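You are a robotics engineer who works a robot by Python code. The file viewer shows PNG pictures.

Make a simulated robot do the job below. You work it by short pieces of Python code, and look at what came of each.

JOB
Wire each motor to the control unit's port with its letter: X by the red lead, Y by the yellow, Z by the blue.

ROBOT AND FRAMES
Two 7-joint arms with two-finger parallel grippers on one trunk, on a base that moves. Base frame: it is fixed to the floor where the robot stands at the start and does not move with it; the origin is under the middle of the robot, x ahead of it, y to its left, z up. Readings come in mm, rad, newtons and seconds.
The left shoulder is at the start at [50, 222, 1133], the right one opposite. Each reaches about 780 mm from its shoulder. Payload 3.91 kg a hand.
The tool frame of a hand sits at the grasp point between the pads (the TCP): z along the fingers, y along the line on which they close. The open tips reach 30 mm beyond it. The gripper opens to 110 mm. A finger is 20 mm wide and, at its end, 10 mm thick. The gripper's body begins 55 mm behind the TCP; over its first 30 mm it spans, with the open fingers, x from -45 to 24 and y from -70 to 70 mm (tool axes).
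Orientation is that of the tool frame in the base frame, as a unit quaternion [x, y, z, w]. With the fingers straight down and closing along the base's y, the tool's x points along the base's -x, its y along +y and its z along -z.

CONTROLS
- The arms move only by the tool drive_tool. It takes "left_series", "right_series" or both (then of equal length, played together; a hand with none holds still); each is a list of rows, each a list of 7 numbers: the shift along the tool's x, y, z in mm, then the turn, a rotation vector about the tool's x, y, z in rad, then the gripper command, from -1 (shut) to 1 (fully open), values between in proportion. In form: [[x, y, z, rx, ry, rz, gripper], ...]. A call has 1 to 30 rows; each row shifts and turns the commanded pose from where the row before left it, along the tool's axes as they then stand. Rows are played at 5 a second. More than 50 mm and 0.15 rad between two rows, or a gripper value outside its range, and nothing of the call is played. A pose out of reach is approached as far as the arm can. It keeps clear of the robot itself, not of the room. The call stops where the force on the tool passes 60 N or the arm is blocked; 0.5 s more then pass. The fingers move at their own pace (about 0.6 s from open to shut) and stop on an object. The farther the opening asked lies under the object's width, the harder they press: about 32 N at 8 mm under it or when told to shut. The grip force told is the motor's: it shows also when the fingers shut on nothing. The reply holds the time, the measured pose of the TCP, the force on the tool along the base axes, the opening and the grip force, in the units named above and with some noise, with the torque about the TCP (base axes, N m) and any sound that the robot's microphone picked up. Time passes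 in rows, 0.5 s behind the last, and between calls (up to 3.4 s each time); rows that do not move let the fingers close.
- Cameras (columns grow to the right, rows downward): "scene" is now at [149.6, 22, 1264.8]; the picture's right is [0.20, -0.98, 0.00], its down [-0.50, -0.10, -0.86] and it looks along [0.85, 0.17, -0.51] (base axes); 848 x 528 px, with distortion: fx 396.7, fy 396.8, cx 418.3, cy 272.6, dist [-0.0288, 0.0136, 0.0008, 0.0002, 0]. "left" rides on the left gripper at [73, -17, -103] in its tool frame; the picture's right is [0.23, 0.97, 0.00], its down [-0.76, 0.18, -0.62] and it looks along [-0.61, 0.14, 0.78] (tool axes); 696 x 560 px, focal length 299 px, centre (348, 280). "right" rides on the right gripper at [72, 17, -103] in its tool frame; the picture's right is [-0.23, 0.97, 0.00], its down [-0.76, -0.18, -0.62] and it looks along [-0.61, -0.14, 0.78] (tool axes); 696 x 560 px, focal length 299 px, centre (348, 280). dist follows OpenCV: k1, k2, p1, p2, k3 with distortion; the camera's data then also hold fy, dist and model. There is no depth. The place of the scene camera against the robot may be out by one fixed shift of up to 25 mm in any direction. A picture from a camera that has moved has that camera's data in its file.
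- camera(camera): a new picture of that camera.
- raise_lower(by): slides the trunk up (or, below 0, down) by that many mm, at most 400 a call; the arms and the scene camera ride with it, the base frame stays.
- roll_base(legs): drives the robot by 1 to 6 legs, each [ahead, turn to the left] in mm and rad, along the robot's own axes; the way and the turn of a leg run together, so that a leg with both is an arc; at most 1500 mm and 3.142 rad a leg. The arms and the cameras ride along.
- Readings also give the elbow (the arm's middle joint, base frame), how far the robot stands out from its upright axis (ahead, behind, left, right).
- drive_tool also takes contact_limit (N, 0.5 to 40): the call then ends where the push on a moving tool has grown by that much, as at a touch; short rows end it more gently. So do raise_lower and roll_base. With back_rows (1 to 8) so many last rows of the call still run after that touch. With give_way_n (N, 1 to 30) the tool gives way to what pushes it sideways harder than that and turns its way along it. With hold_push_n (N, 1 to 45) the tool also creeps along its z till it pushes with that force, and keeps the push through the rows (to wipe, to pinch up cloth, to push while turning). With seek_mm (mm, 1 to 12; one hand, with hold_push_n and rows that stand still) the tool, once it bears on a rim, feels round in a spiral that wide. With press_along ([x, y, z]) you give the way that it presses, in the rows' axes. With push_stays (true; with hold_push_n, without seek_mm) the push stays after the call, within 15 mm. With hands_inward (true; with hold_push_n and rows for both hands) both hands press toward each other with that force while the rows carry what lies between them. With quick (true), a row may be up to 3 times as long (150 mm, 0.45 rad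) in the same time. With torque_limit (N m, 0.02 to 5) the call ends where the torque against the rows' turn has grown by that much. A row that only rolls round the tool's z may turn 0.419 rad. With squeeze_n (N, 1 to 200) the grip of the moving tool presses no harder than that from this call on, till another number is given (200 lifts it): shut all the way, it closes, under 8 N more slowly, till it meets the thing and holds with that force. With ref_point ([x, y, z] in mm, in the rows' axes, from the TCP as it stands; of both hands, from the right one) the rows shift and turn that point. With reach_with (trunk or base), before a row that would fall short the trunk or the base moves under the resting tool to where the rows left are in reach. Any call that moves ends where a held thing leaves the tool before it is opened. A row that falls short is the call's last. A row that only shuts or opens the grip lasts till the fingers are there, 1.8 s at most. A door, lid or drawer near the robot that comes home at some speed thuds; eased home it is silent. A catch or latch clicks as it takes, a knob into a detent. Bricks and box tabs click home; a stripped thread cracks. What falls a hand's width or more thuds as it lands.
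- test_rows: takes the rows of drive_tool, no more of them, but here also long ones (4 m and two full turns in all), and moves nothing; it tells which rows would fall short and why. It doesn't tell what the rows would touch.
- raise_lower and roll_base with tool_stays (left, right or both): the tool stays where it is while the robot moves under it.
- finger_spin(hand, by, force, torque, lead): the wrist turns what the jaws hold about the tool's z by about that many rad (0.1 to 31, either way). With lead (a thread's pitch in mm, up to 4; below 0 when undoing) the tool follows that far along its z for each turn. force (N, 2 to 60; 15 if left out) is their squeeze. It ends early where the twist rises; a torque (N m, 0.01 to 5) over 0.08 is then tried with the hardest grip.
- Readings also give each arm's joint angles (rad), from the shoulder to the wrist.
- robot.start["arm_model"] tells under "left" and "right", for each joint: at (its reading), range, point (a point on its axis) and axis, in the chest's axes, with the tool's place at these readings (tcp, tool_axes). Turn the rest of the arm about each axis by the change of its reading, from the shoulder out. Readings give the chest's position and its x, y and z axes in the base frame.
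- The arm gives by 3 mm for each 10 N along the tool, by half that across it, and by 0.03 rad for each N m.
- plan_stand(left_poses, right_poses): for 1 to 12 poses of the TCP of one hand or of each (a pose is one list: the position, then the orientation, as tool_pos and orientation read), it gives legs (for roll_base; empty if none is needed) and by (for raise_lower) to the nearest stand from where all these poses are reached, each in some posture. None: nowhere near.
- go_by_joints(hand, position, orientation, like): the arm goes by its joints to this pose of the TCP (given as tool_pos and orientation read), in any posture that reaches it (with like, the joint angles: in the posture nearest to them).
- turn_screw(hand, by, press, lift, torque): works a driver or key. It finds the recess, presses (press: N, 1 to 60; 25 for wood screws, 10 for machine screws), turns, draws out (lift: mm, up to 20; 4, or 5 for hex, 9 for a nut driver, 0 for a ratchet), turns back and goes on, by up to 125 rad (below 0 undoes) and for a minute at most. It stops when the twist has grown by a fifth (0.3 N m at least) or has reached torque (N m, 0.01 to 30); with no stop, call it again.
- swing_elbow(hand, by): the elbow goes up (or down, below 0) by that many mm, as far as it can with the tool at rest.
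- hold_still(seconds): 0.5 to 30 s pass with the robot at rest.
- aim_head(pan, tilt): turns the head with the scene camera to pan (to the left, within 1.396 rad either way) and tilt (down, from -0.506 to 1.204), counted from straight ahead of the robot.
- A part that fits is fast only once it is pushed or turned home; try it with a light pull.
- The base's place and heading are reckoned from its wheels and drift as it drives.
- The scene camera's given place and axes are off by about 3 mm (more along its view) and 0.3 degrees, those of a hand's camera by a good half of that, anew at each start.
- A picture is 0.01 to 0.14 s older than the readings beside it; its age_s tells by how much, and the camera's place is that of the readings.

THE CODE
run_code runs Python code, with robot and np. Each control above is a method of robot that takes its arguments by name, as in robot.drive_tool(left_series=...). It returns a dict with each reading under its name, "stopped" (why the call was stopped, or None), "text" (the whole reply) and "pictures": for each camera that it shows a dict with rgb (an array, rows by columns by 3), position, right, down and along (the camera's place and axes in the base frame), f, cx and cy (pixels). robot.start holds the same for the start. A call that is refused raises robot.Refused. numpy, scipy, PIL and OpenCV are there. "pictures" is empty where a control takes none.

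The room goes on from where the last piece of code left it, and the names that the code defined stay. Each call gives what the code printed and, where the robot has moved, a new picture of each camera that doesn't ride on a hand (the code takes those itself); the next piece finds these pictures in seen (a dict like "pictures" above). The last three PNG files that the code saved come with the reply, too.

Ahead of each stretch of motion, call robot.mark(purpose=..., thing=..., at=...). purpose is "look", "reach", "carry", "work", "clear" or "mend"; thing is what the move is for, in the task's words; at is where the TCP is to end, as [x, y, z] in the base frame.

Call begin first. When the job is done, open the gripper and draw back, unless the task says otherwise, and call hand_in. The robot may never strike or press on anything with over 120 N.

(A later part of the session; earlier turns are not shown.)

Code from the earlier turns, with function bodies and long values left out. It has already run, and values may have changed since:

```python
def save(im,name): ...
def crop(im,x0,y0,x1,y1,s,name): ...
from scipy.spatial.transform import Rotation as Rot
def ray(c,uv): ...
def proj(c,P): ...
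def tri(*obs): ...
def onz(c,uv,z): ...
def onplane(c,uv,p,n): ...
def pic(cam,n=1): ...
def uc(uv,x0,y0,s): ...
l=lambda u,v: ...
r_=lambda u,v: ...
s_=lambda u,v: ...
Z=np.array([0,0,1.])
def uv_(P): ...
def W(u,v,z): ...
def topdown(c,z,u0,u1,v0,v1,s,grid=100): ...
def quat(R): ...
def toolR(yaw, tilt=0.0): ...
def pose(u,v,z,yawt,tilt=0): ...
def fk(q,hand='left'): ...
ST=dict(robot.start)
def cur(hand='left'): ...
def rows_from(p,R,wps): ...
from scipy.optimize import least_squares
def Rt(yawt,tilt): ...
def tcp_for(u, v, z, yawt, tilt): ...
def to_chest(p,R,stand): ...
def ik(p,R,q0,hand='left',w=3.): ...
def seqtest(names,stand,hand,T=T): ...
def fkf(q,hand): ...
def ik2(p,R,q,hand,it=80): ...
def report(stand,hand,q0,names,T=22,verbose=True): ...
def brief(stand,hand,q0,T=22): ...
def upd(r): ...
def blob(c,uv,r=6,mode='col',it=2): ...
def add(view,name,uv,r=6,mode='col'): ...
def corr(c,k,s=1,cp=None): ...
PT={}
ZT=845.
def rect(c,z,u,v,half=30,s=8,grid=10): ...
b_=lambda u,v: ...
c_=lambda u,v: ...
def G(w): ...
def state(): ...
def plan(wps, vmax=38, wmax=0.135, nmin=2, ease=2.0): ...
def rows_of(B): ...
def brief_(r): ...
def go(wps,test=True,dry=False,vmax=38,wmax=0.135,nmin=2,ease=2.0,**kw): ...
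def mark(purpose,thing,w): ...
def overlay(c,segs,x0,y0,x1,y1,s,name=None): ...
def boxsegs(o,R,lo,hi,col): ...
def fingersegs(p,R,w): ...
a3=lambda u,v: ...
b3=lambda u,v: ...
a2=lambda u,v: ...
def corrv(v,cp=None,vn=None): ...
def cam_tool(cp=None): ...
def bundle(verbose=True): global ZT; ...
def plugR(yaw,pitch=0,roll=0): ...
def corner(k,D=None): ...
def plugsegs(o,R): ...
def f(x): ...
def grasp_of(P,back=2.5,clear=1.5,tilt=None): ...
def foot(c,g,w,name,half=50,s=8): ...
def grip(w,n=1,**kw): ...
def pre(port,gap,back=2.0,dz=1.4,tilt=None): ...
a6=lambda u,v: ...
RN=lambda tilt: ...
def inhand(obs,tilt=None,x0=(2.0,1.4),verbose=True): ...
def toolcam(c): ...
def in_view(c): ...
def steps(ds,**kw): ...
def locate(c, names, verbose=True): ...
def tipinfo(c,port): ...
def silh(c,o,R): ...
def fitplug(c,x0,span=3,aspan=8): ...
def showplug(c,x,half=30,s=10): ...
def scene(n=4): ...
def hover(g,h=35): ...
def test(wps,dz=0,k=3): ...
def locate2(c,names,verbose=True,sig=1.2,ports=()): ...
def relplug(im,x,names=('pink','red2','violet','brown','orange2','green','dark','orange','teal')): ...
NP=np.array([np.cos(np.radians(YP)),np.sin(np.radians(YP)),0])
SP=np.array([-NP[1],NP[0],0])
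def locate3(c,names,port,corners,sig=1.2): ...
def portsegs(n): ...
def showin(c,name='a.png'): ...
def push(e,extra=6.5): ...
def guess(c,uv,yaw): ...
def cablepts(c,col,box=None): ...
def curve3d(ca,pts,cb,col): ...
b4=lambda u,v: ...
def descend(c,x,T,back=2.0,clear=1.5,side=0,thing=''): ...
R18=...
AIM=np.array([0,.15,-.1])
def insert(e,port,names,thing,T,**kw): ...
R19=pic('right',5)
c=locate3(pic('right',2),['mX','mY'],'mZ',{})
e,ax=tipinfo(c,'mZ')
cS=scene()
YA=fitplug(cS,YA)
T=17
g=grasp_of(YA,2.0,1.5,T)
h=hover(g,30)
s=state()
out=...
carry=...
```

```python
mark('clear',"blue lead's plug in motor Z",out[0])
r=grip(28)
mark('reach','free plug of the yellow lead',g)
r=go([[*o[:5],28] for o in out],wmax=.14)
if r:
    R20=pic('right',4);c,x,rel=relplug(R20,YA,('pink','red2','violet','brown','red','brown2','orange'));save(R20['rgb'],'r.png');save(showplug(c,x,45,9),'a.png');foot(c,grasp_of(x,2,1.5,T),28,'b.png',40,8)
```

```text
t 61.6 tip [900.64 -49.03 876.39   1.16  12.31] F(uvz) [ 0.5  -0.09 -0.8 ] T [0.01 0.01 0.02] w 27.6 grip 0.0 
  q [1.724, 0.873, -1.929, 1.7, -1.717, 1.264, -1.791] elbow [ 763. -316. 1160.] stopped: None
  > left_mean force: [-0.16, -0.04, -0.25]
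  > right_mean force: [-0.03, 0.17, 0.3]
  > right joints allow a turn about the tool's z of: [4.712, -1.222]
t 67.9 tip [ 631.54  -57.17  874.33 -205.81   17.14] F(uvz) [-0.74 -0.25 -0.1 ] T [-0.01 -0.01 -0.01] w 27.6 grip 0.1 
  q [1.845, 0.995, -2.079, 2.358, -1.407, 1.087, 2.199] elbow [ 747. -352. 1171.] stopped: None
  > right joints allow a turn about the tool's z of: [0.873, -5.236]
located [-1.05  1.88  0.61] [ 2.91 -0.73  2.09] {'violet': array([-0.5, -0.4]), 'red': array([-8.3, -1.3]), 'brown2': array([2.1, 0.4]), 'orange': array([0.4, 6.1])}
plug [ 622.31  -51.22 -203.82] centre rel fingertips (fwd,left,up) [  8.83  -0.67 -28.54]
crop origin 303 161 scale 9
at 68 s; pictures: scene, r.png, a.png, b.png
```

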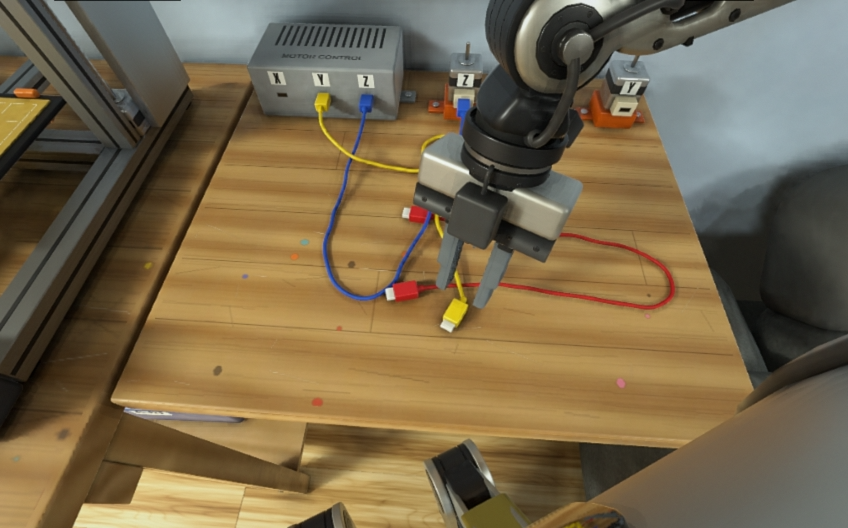

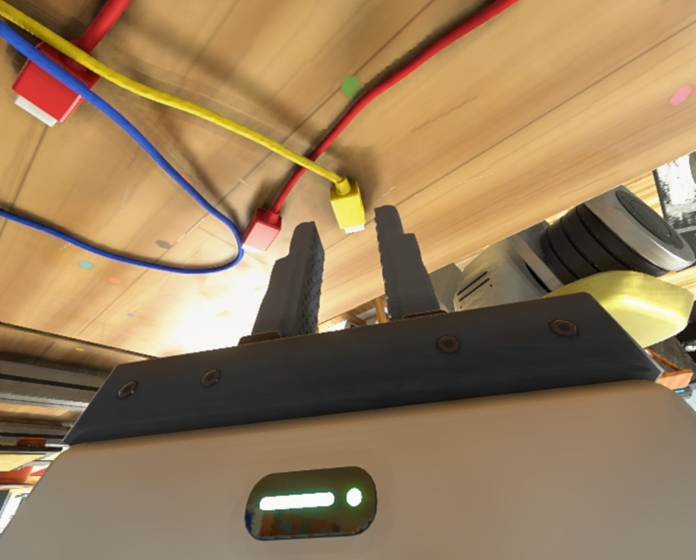

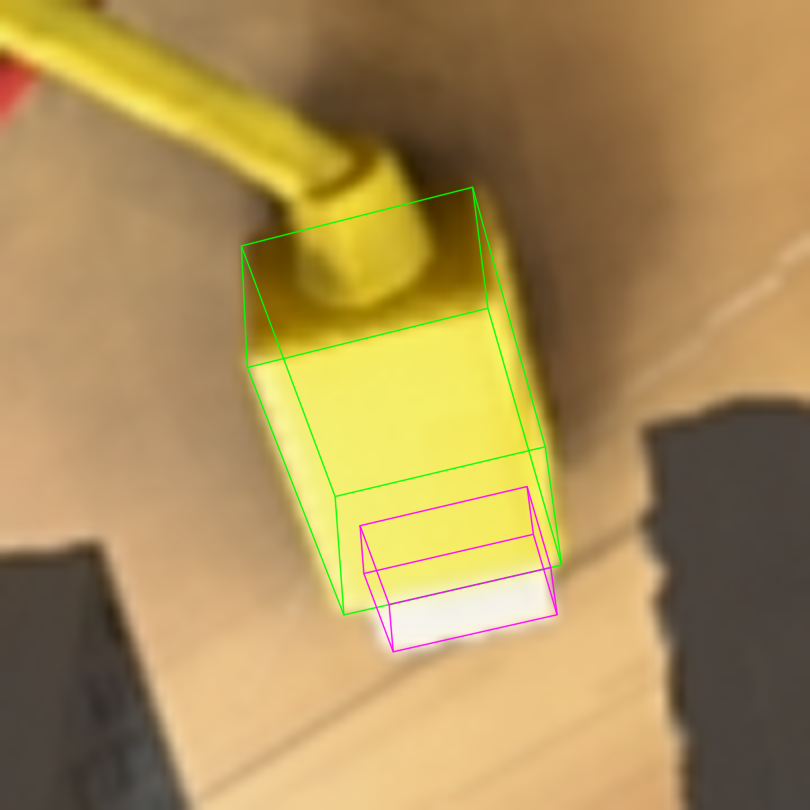

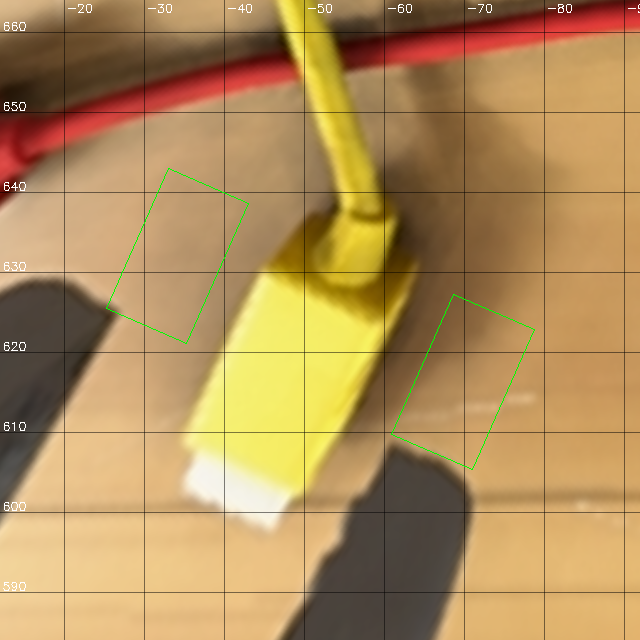

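```python
def locate4(c,obs,sig=1.2):
    c0=corr(c,'r');ob={n:blob(c,px[:2],px[2],'col',2) if len(px)>2 else np.array(px) for n,px in obs.items()}
    p0,_=in_view(c0)
    def mk(x):
        o=dict(c0);R=Rot.from_rotvec(x[3:]).as_matrix();o['position']=p0+R@(c0['position']-p0)+x[:3]
        for k in('right','down','along'): o[k]=R@c0[k]
        return o
    def f(x): o=mk(x);return np.concatenate([(proj(o,PT[n])-b)/.8 for n,b in ob.items()]+[x/np.r_[sig,sig,sig,.003,.003,.003]])
    s=least_squares(f,np.zeros(6),x_scale=[1,1,1,.003,.003,.003],loss='soft_l1',f_scale=1.5)
    print('located',uv_(s.x[:3]),s.x[3:]*1e3,{n:(e*.8).round(1) for n,e in zip(ob,s.fun[:-6].reshape(-1,2))})
    return mk(s.x)
c=locate4(R20,dict(green=(350,85),pink=(682,94),teal=(87,265,10),brown=(163.5,244,10)))
x=fitplug(c,x,2,4);print(x,YA);x[2]=-205
r,g=descend(c,x,T,2.0,1.5,0,'free plug of the yellow lead')
R21=pic('right',3);crop(R21['rgb'],280,170,440,320,5,'a.png')
```

```text
located [-0.82  3.77  0.05] [-0.31  1.6   0.86] {'green': array([-1.1, -2.3]), 'pink': array([0. , 1.3]), 'teal': array([0.3, 0.3]), 'brown': array([0.8, 0.4])}
[ 622.73  -49.84 -204.51] [ 623.21  -50.3  -205.82]
aim [ 625.82  -54.29  845.05 -205.     17.  ]
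t 69.7 tip [ 626.78  -52.79  844.27 -205.09   17.39] F(uvz) [-0.39 -0.17 -1.1 ] T [-0.    0.02  0.02] w 27.6 grip 0.1 
  q [1.745, 0.953, -2.129, 2.334, -1.536, 1.002, 2.222] elbow [ 752. -339. 1161.] stopped: None
  > right joints allow a turn about the tool's z of: [0.698, -5.236]
at 70 s; pictures: scene, a.png
```

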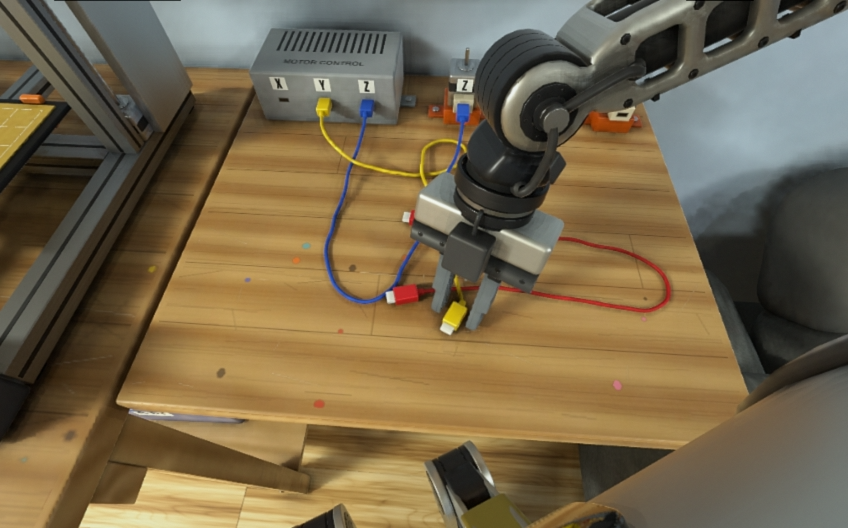

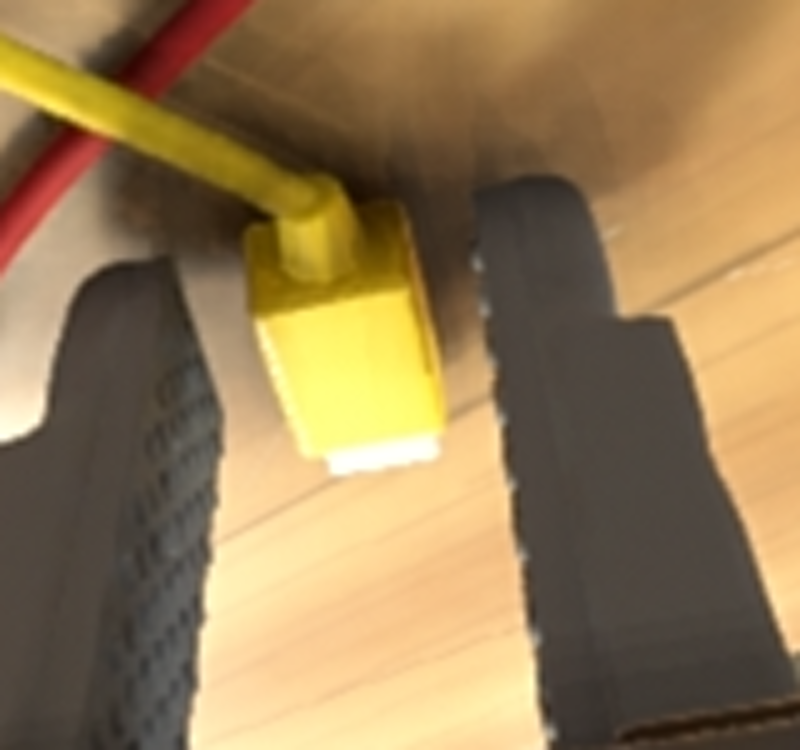

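```python
print(ST['chest position'])
r=grip(0,2)
if 13.5<r['right_gripper_width']<16:
    T=17;w=pre('mY',10,2.3,1.8,T)
    mark('carry',"yellow lead's plug to motor Y",pre('mY',-8,2.3,1.8,T))
    r=go([[634,-66,888,-195,T,0],[672,-135,945,-158,T,0],[732,-205,955,-106,T,0],[808,-250,925,-46,T,0],[*w,0]],wmax=.135)
    if r:
        R22=pic('right',4);save(R22['rgb'],'r.png');crop(R22['rgb'],290,180,430,320,8,'a.png')
```

```text
[326.2, 63.8, 1140.2]
t 70.5 tip [ 626.68  -52.76  844.27 -205.09   17.39] F(uvz) [-0.4  -0.49 -0.4 ] T [-0.   -0.01 -0.02] w 14.8 grip 31.9 
  q [1.745, 0.955, -2.128, 2.334, -1.536, 1.002, 2.222] elbow [ 752. -339. 1161.] stopped: None
  > left_mean force: [-0.05, 0.21, -0.31]
  > right_mean force: [-0.29, -0.06, 0.53]
  > right joints allow a turn about the tool's z of: [0.698, -5.236]
t 76.7 tip [ 888.09 -257.81  877.86    1.35   17.3 ] F(uvz) [-0.32 -0.84 -0.4 ] T [-0.01 -0.03 -0.02] w 14.8 grip 31.8 
  q [1.838, 1.571, -2.012, 2.004, -1.902, 1.241, -2.155] elbow [ 641. -476. 1134.] stopped: None
  > right joints allow a turn about the tool's z of: [5.061, -0.698]
at 77 s; pictures: scene, r.png, a.png
```

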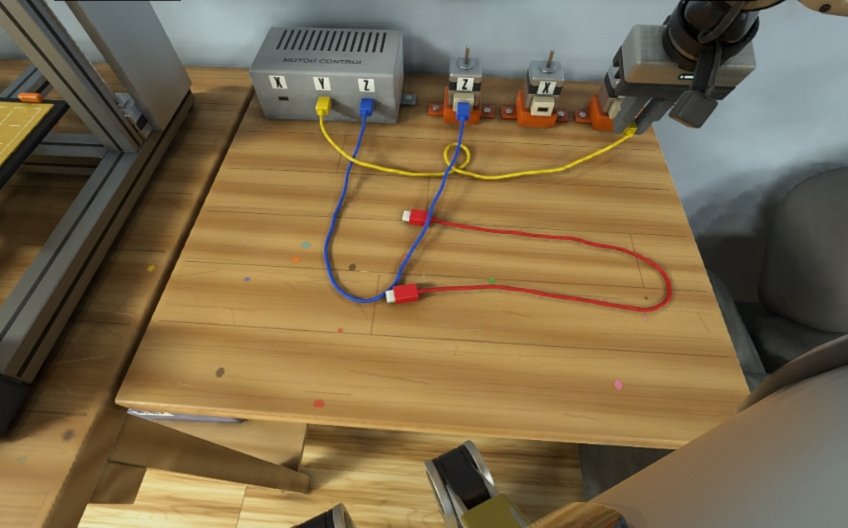

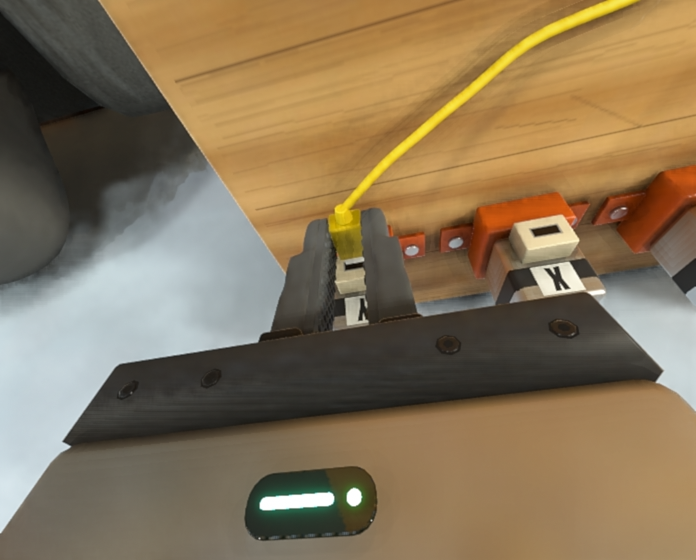

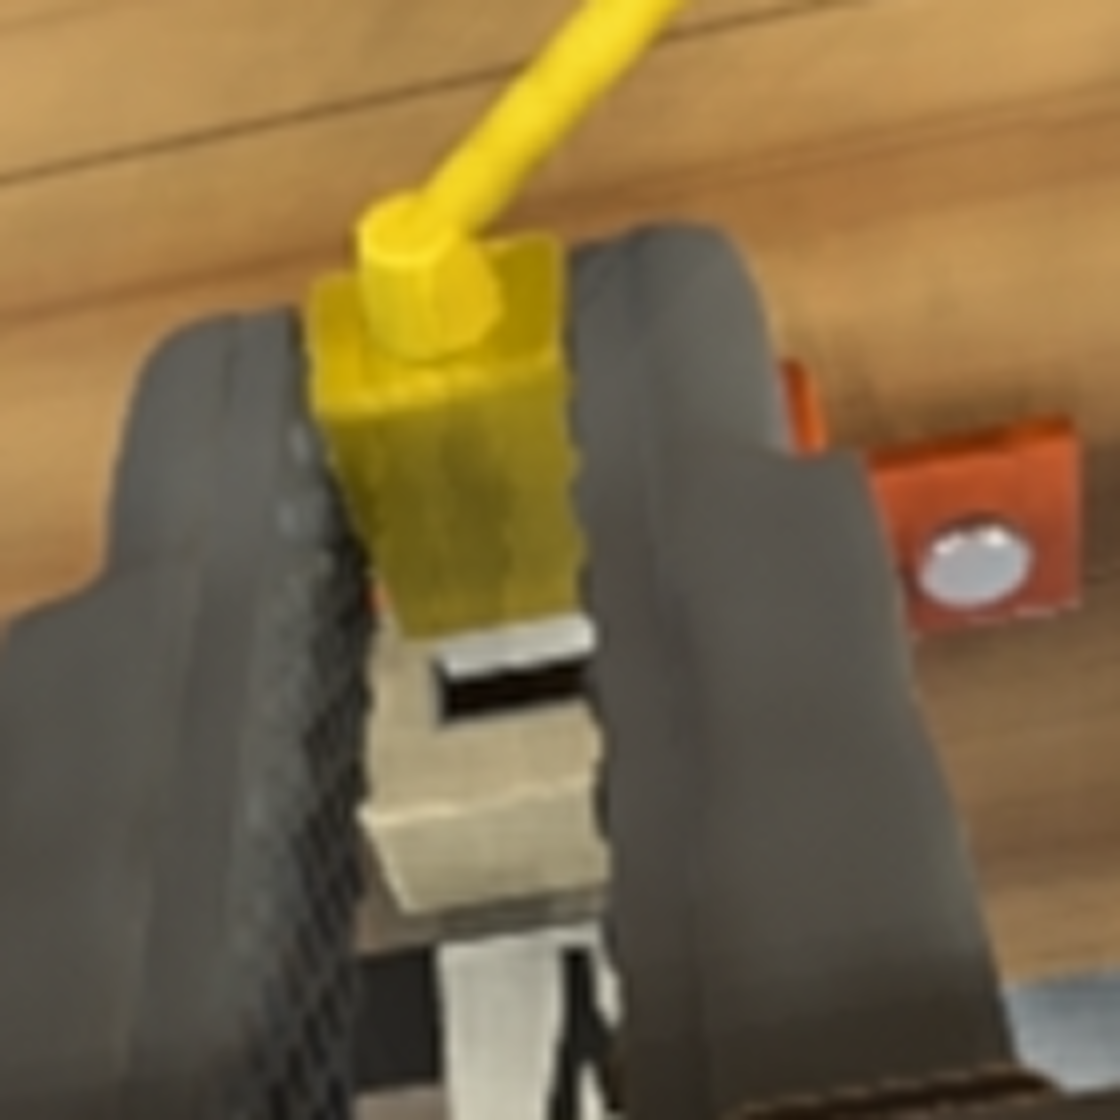

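```python
HP=inhand(dict(Rrb=a6(307,281),Rlb=a6(557,231),Rrt=a6(316,421),Frt=a6(405,643),Trt=a6(445,680)),17,(2,1.8))
c=locate3(R22,['mX'],'mY',dict(rt=a6(440,727)));e,ax=tipinfo(c,'mY');showin(c)
cS=scene();crop(cS['rgb'],390,90,510,240,8,'b.png')
```

```text
in hand [ 1.04 -0.1   2.05 -0.52  0.18 -0.02] res 0.6277048232660718
located [ 1.7  -0.14  1.07] [ 1.36 -0.08 -1.44] {'mX': array([-0. ,  0.1]), 'rt': array([ 0., -0.])}
tip rel port (depth,left,up) [-9.96  2.19  3.48] yaw,pitch [-0.38  0.49]
scene offset [-1.15  0.71]
at 77 s; pictures: a.png, b.png
```

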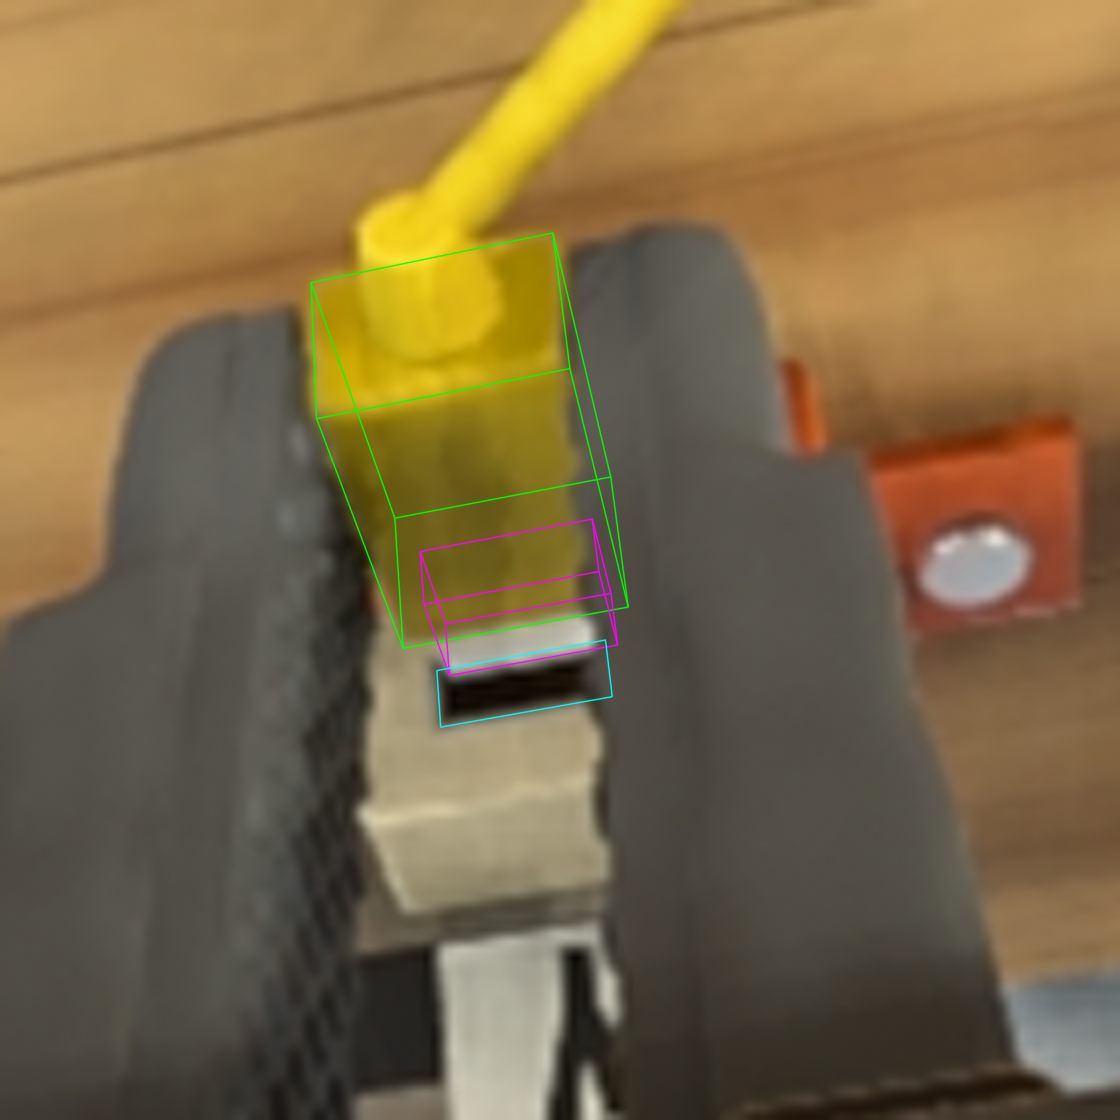

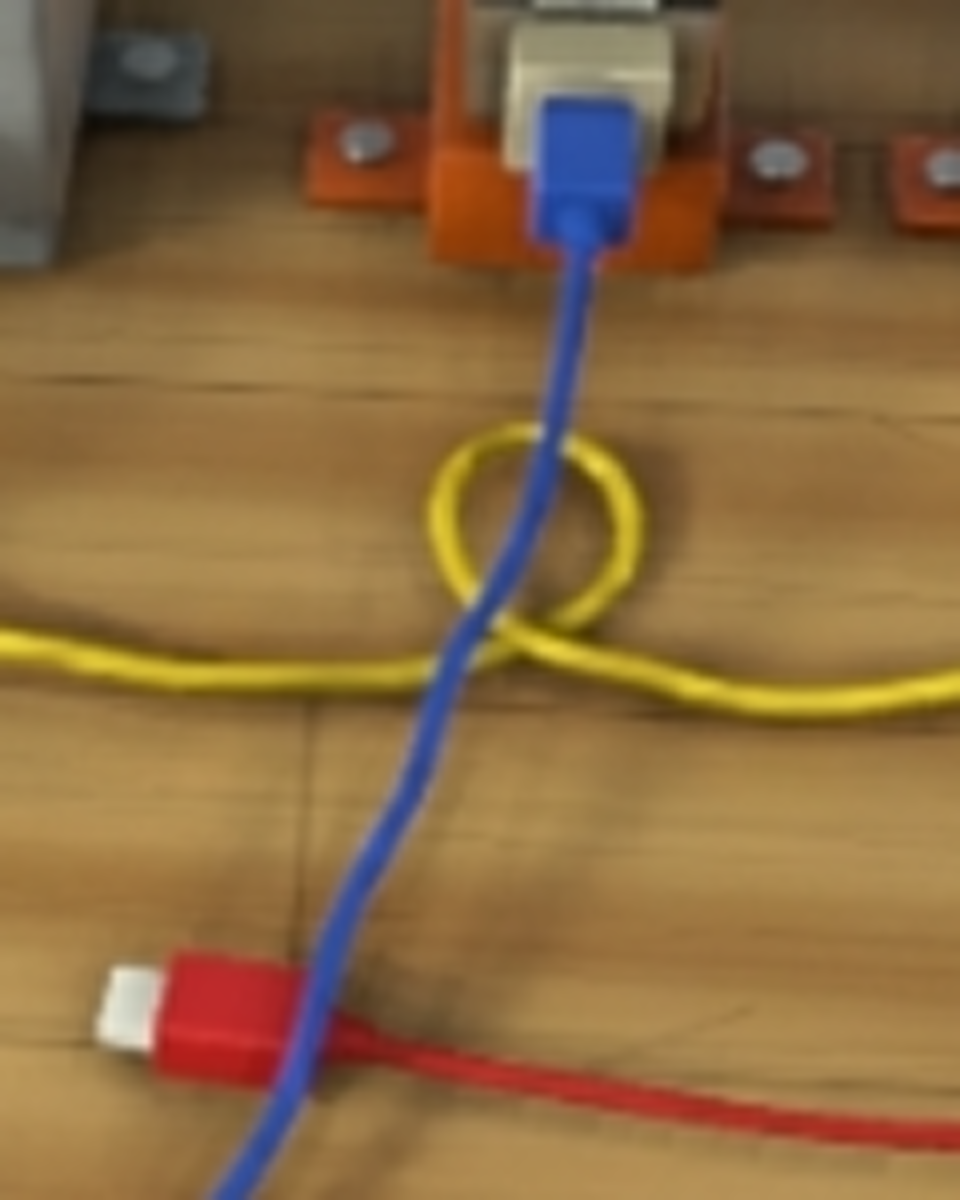

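```python
def approach(e,port,thing,T):
    mark('work',thing,pre(port,-8,2,1,T))
    cc=SP*(AIM[1]-e[1])+Z*(AIM[2]-e[2]);d=-3.3-e[0]
    return steps([NP*d*.33+cc*.55,NP*d*.37+cc*.45,NP*d*.3])
r=approach(e,'mY',"push the yellow lead's plug into motor Y",17)
R23=pic('right',4);c=locate3(R23,['mX'],'mY',{});tipinfo(c,'mY');showin(c);crop(R23['rgb'],330,250,375,290,24,'b.png')
```

```text
t 77.6 tip [ 894.57 -260.46  874.16    1.26   17.33] F(uvz) [-0.17 -0.15  0.7 ] T [ 0.01 -0.   -0.03] w 14.8 grip 31.7 
  q [1.829, 1.559, -2.014, 1.972, -1.897, 1.222, -2.169] elbow [ 643. -477. 1135.] stopped: None
  > right joints allow a turn about the tool's z of: [5.061, -0.698]
located [ 1.03 -0.17  1.15] [ 0.81 -0.09 -0.7 ] {'mX': array([0., 0.])}
tip rel port (depth,left,up) [-2.38  0.32 -0.26] yaw,pitch [-0.52  0.49]
at 78 s; pictures: scene, a.png, b.png
```

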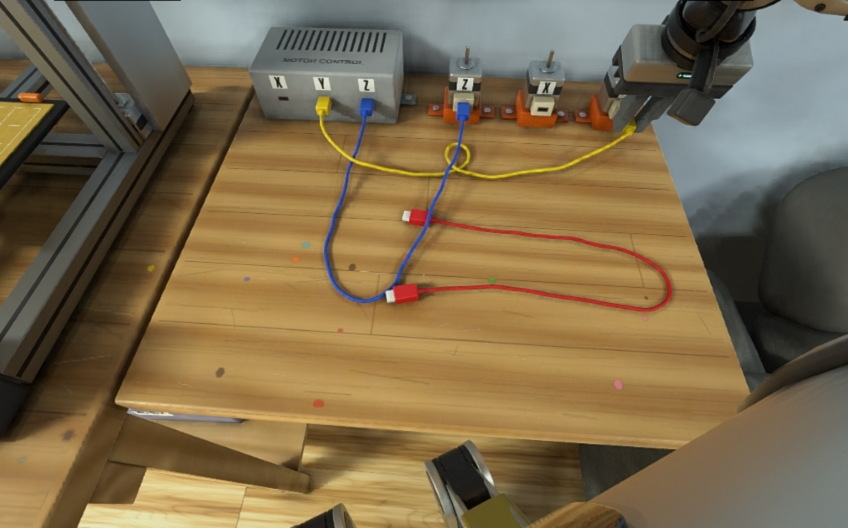

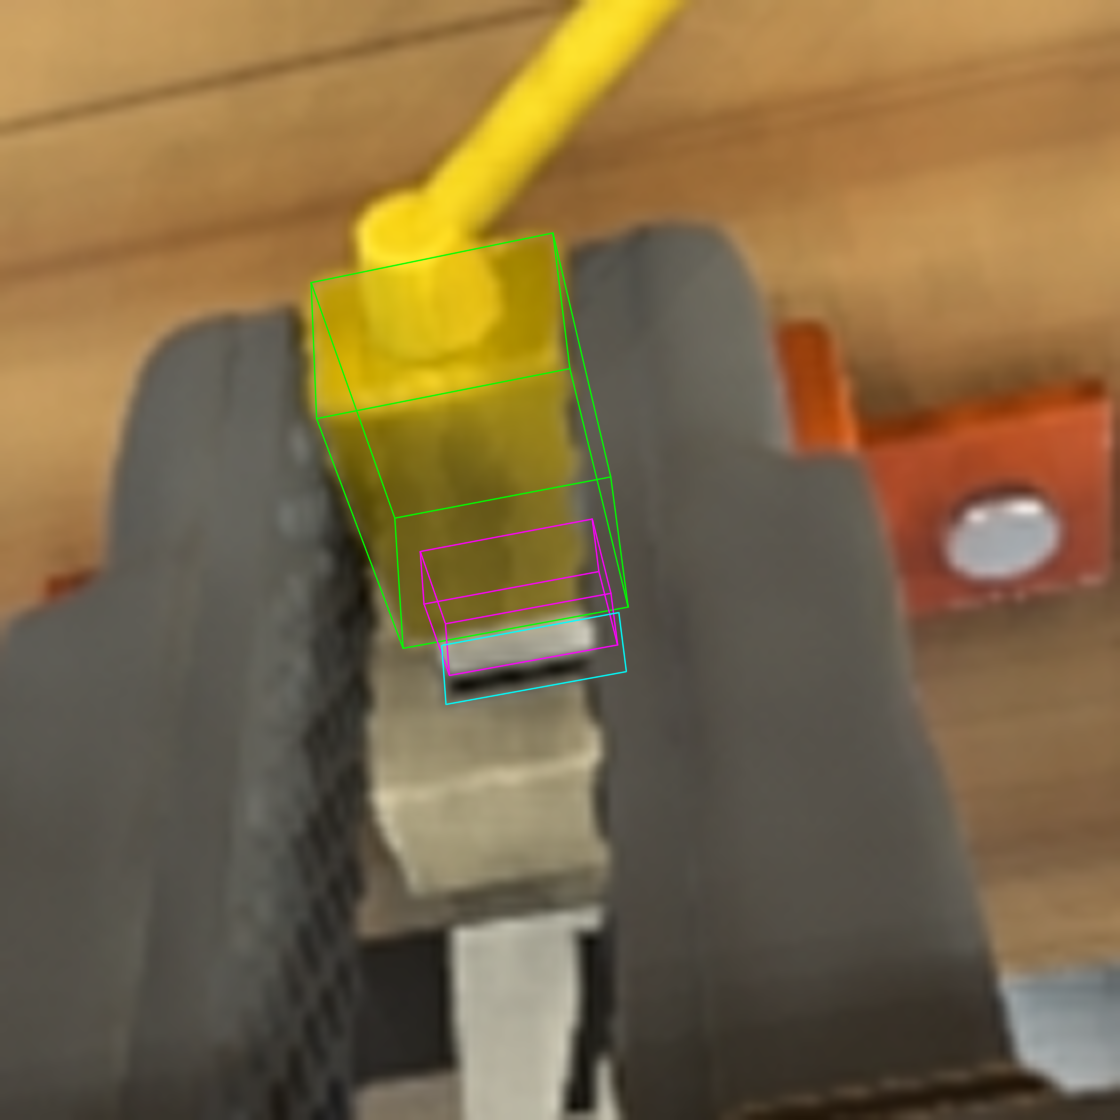

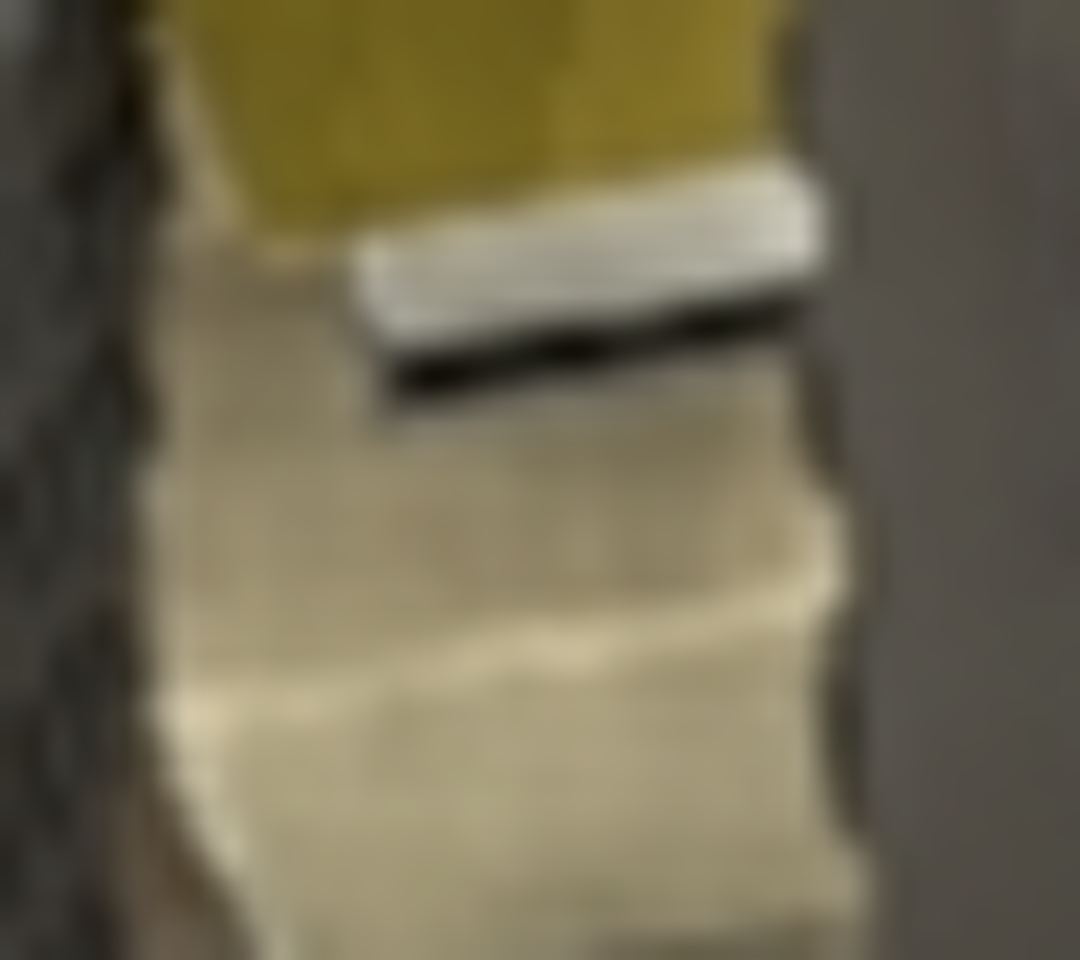

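```python
c=locate3(R23,['mX'],'mY',dict(rt=uc((385,415),330,250,24)));e,ax=tipinfo(c,'mY')
r=push(e)
c=locate3(pic('right',3),['mX'],'mY',{});e,ax=tipinfo(c,'mY');showin(c,'a.png')
```

```text
located [ 0.93 -0.37  1.59] [-0.78 -0.78  0.76] {'mX': array([-0. , -0.1]), 'rt': array([0. , 0.1])}
tip rel port (depth,left,up) [-2.48  0.13  0.18] yaw,pitch [-0.44  0.49]
t 79.9 tip [ 906.03 -259.19  876.03    1.2    16.44] F(uvz) [-12.57  -1.49   2.1 ] T [-0.03  0.28 -0.01] w 14.8 grip 31.8 
  q [1.82, 1.517, -2.011, 1.909, -1.862, 1.216, -2.196] elbow [ 653. -470. 1138.] stopped: None
  > right joints allow a turn about the tool's z of: [5.061, -0.698]
  > heard: snap
located [ 0.93 -0.1   0.98] [ 0.68 -0.03 -0.62] {'mX': array([0., 0.])}
tip rel port (depth,left,up) [ 7.46 -0.17 -0.37] yaw,pitch [-0.63 -0.22]
at 80 s; pictures: scene, a.png
```

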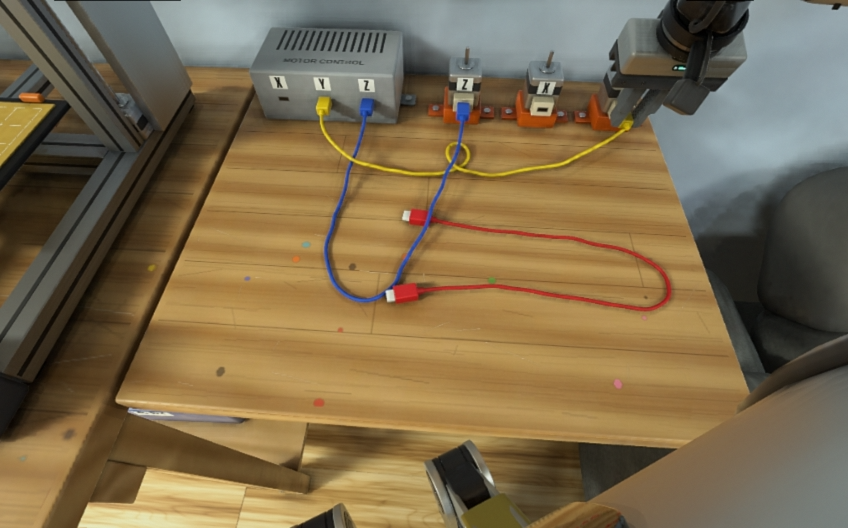

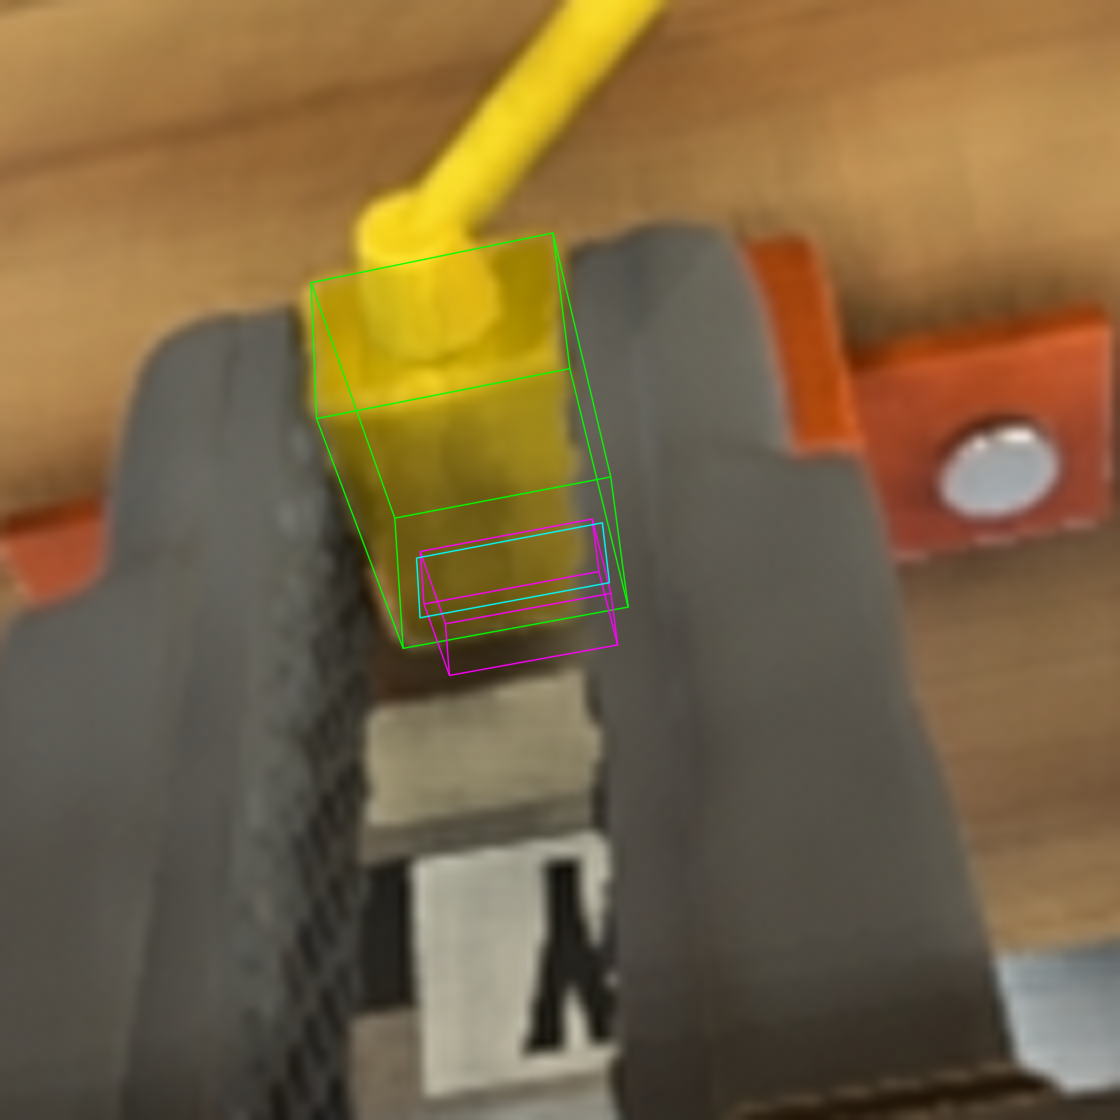

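```python
r=steps([-NP*3.0]*3+[NP*0])
c=locate3(pic('right',2),['mX'],'mY',{});e,ax=tipinfo(c,'mY')
cS=scene(6)
RA=fitplug(cS,guess(cS,(421,217),85));RB=fitplug(cS,guess(cS,(405,294),100));print(RA,RB)
save(np.hstack([showplug(cS,RA),showplug(cS,RB)]),'a.png')
c20=locate4(R20,dict(green=(350,85),pink=(682,94),teal=(87,265,10),brown=(163.5,244,10)))
m=cablepts(cS,'b');pts=[]
for y in range(196,290,8):
    xs=np.nonzero(m[y,385:450])[0]
    if len(xs): pts.append((385+xs.mean(),y))
curve3d(cS,pts,c20,'b')
save(topdown(cS,ZT+10,610,810,-90,130,5,10),'b.png')
```

```text
t 80.8 tip [ 905.36 -259.81  875.87    1.26   18.01] F(uvz) [6.65 0.87 1.3 ] T [ 0.01 -0.19 -0.01] w 14.7 grip 32.1 
  q [1.815, 1.539, -2.005, 1.941, -1.895, 1.204, -2.178] elbow [ 651. -472. 1136.] stopped: None
  > right joints allow a turn about the tool's z of: [5.061, -0.698]
located [ 0.74 -0.11  0.78] [ 0.54 -0.02 -0.5 ] {'mX': array([0., 0.])}
tip rel port (depth,left,up) [ 7.59 -0.34 -0.14] yaw,pitch [-0.45  1.13]
scene offset [-1.09  0.66]
[744.46  -4.62  82.22] [642.97   2.24 106.07]
crop origin 390 188 scale 10
crop origin 375 264 scale 10
located [-0.82  3.77  0.05] [-0.31  1.6   0.86] {'green': array([-1.1, -2.3]), 'pink': array([0. , 1.3]), 'teal': array([0.3, 0.3]), 'brown': array([0.8, 0.4])}
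[437. 196.] [713. -24. 921.] h 80 fit 1.9
[432. 204.] [757. -19. 859.] h 18 fit 4.2
[430. 212.] [747. -17. 856.] h 15 fit 5.0
[428. 220.] [735. -16. 856.] h 15 fit 4.1
[425. 228.] [725. -12. 853.] h 12 fit 3.9
[421. 236.] [714.  -9. 853.] h 12 fit 3.7
[415. 244.] [704.  -3. 850.] h 9 fit 3.5
[410. 252.] [694.   1. 850.] h 8 fit 2.6
[406. 260.] [684.   5. 848.] h 7 fit 2.6
[401. 268.] [674.   9. 846.] h 5 fit 2.3
[398. 276.] [664.  11. 846.] h 4 fit 1.9
[394. 284.] [654.  14. 845.] h 4 fit 2.0
at 81 s; pictures: scene, a.png, b.png
```

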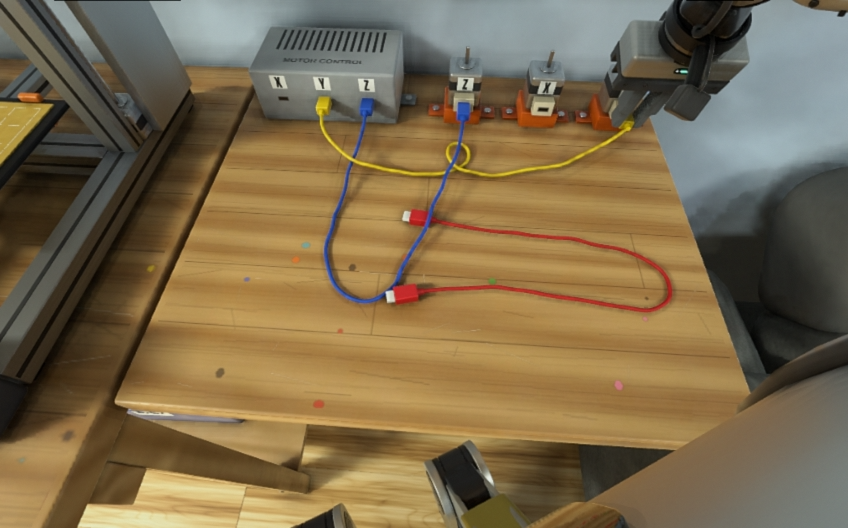

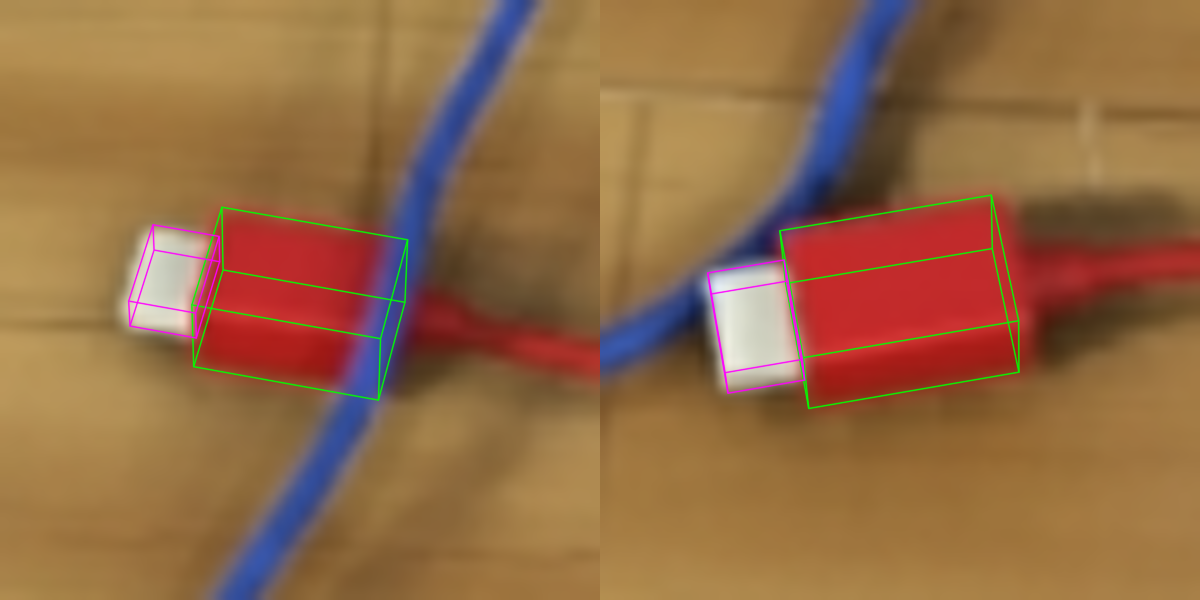

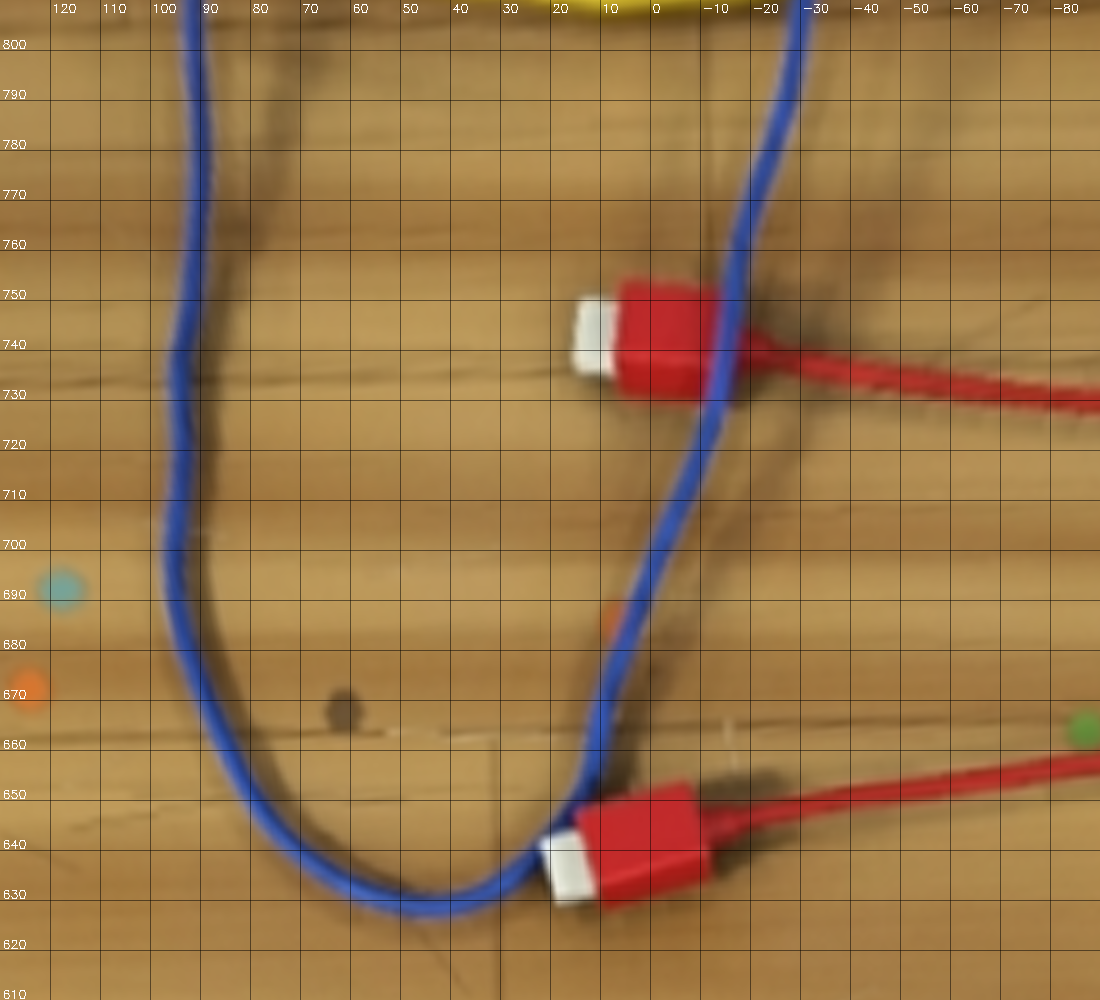

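```python
s=state()
def fwd(g,d,up=0):
    a=np.radians(g[3]);return np.r_[g[:3]+[d*np.cos(a),d*np.sin(a),up],g[3:5]]
for T in (8,12,16):
    g=grasp_of(RA,1.5,1.5,T);h=fwd(g,11,32)
    out=[[s[0]-8,s[1],s[2]+26,s[3],17,28],[855,-225,945,15,15,28],[785,-80,945,55,T,28],[h[0]+2,h[1]-8,h[2]+24,g[3]-3,T,28],[*h,28]]
    carry=[[*fwd(g,11,8),28],[*g,28],[750,30,868,78,T,0],[775,110,895,60,T,0],[825,180,900,28,T,0],[*pre('cX',-15,tilt=T),0]]
    print(T,test(out+carry))
    for T2,y in ((5,106),(12,106),(5,98),(12,98),(20,98)):
        g2=grasp_of([643,2,y],2,1.5,T2)
        print('    ',T2,y,test([[800,100,940,40,10,28],[*g2,28]]))
for T2,y in ((12,-254),(24,-254),(24,-245),(30,-245)):
    g2=grasp_of([643,2,y],2,1.5,T2)
    print('    ',T2,y,test([[800,100,940,0,10,28],[700,30,940,-150,15,28],[*g2,28]]))
```

```text
8 (26, 1, 'every row is in reach')
     5 106 (21, 1, 'every row is in reach')
     12 106 (21, 1, 'every row is in reach')
     5 98 (20, 1, 'every row is in reach')
     12 98 (20, 1, 'every row is in reach')
     20 98 (20, 1, 'every row is in reach')
12 (26, 1, 'every row is in reach')
     5 106 (21, 1, 'every row is in reach')
     12 106 (21, 1, 'every row is in reach')
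     5 98 (20, 1, 'every row is in reach')
     12 98 (20, 1, 'every row is in reach')
     20 98 (20, 1, 'every row is in reach')
16 (26, 1, 'every row is in reach')
     5 106 (21, 1, 'every row is in reach')
     12 106 (21, 1, 'every row is in reach')
     5 98 (20, 1, 'every row is in reach')
     12 98 (20, 1, 'every row is in reach')
     20 98 (20, 1, 'every row is in reach')
     12 -254 (45, 2, 'every row is in reach')
     24 -254 (45, 2, 'every row is in reach')
     24 -245 (44, 2, 'every row is in reach')
     30 -245 (44, 2, 'every row is in reach')
at 81 s; pictures: scene
```

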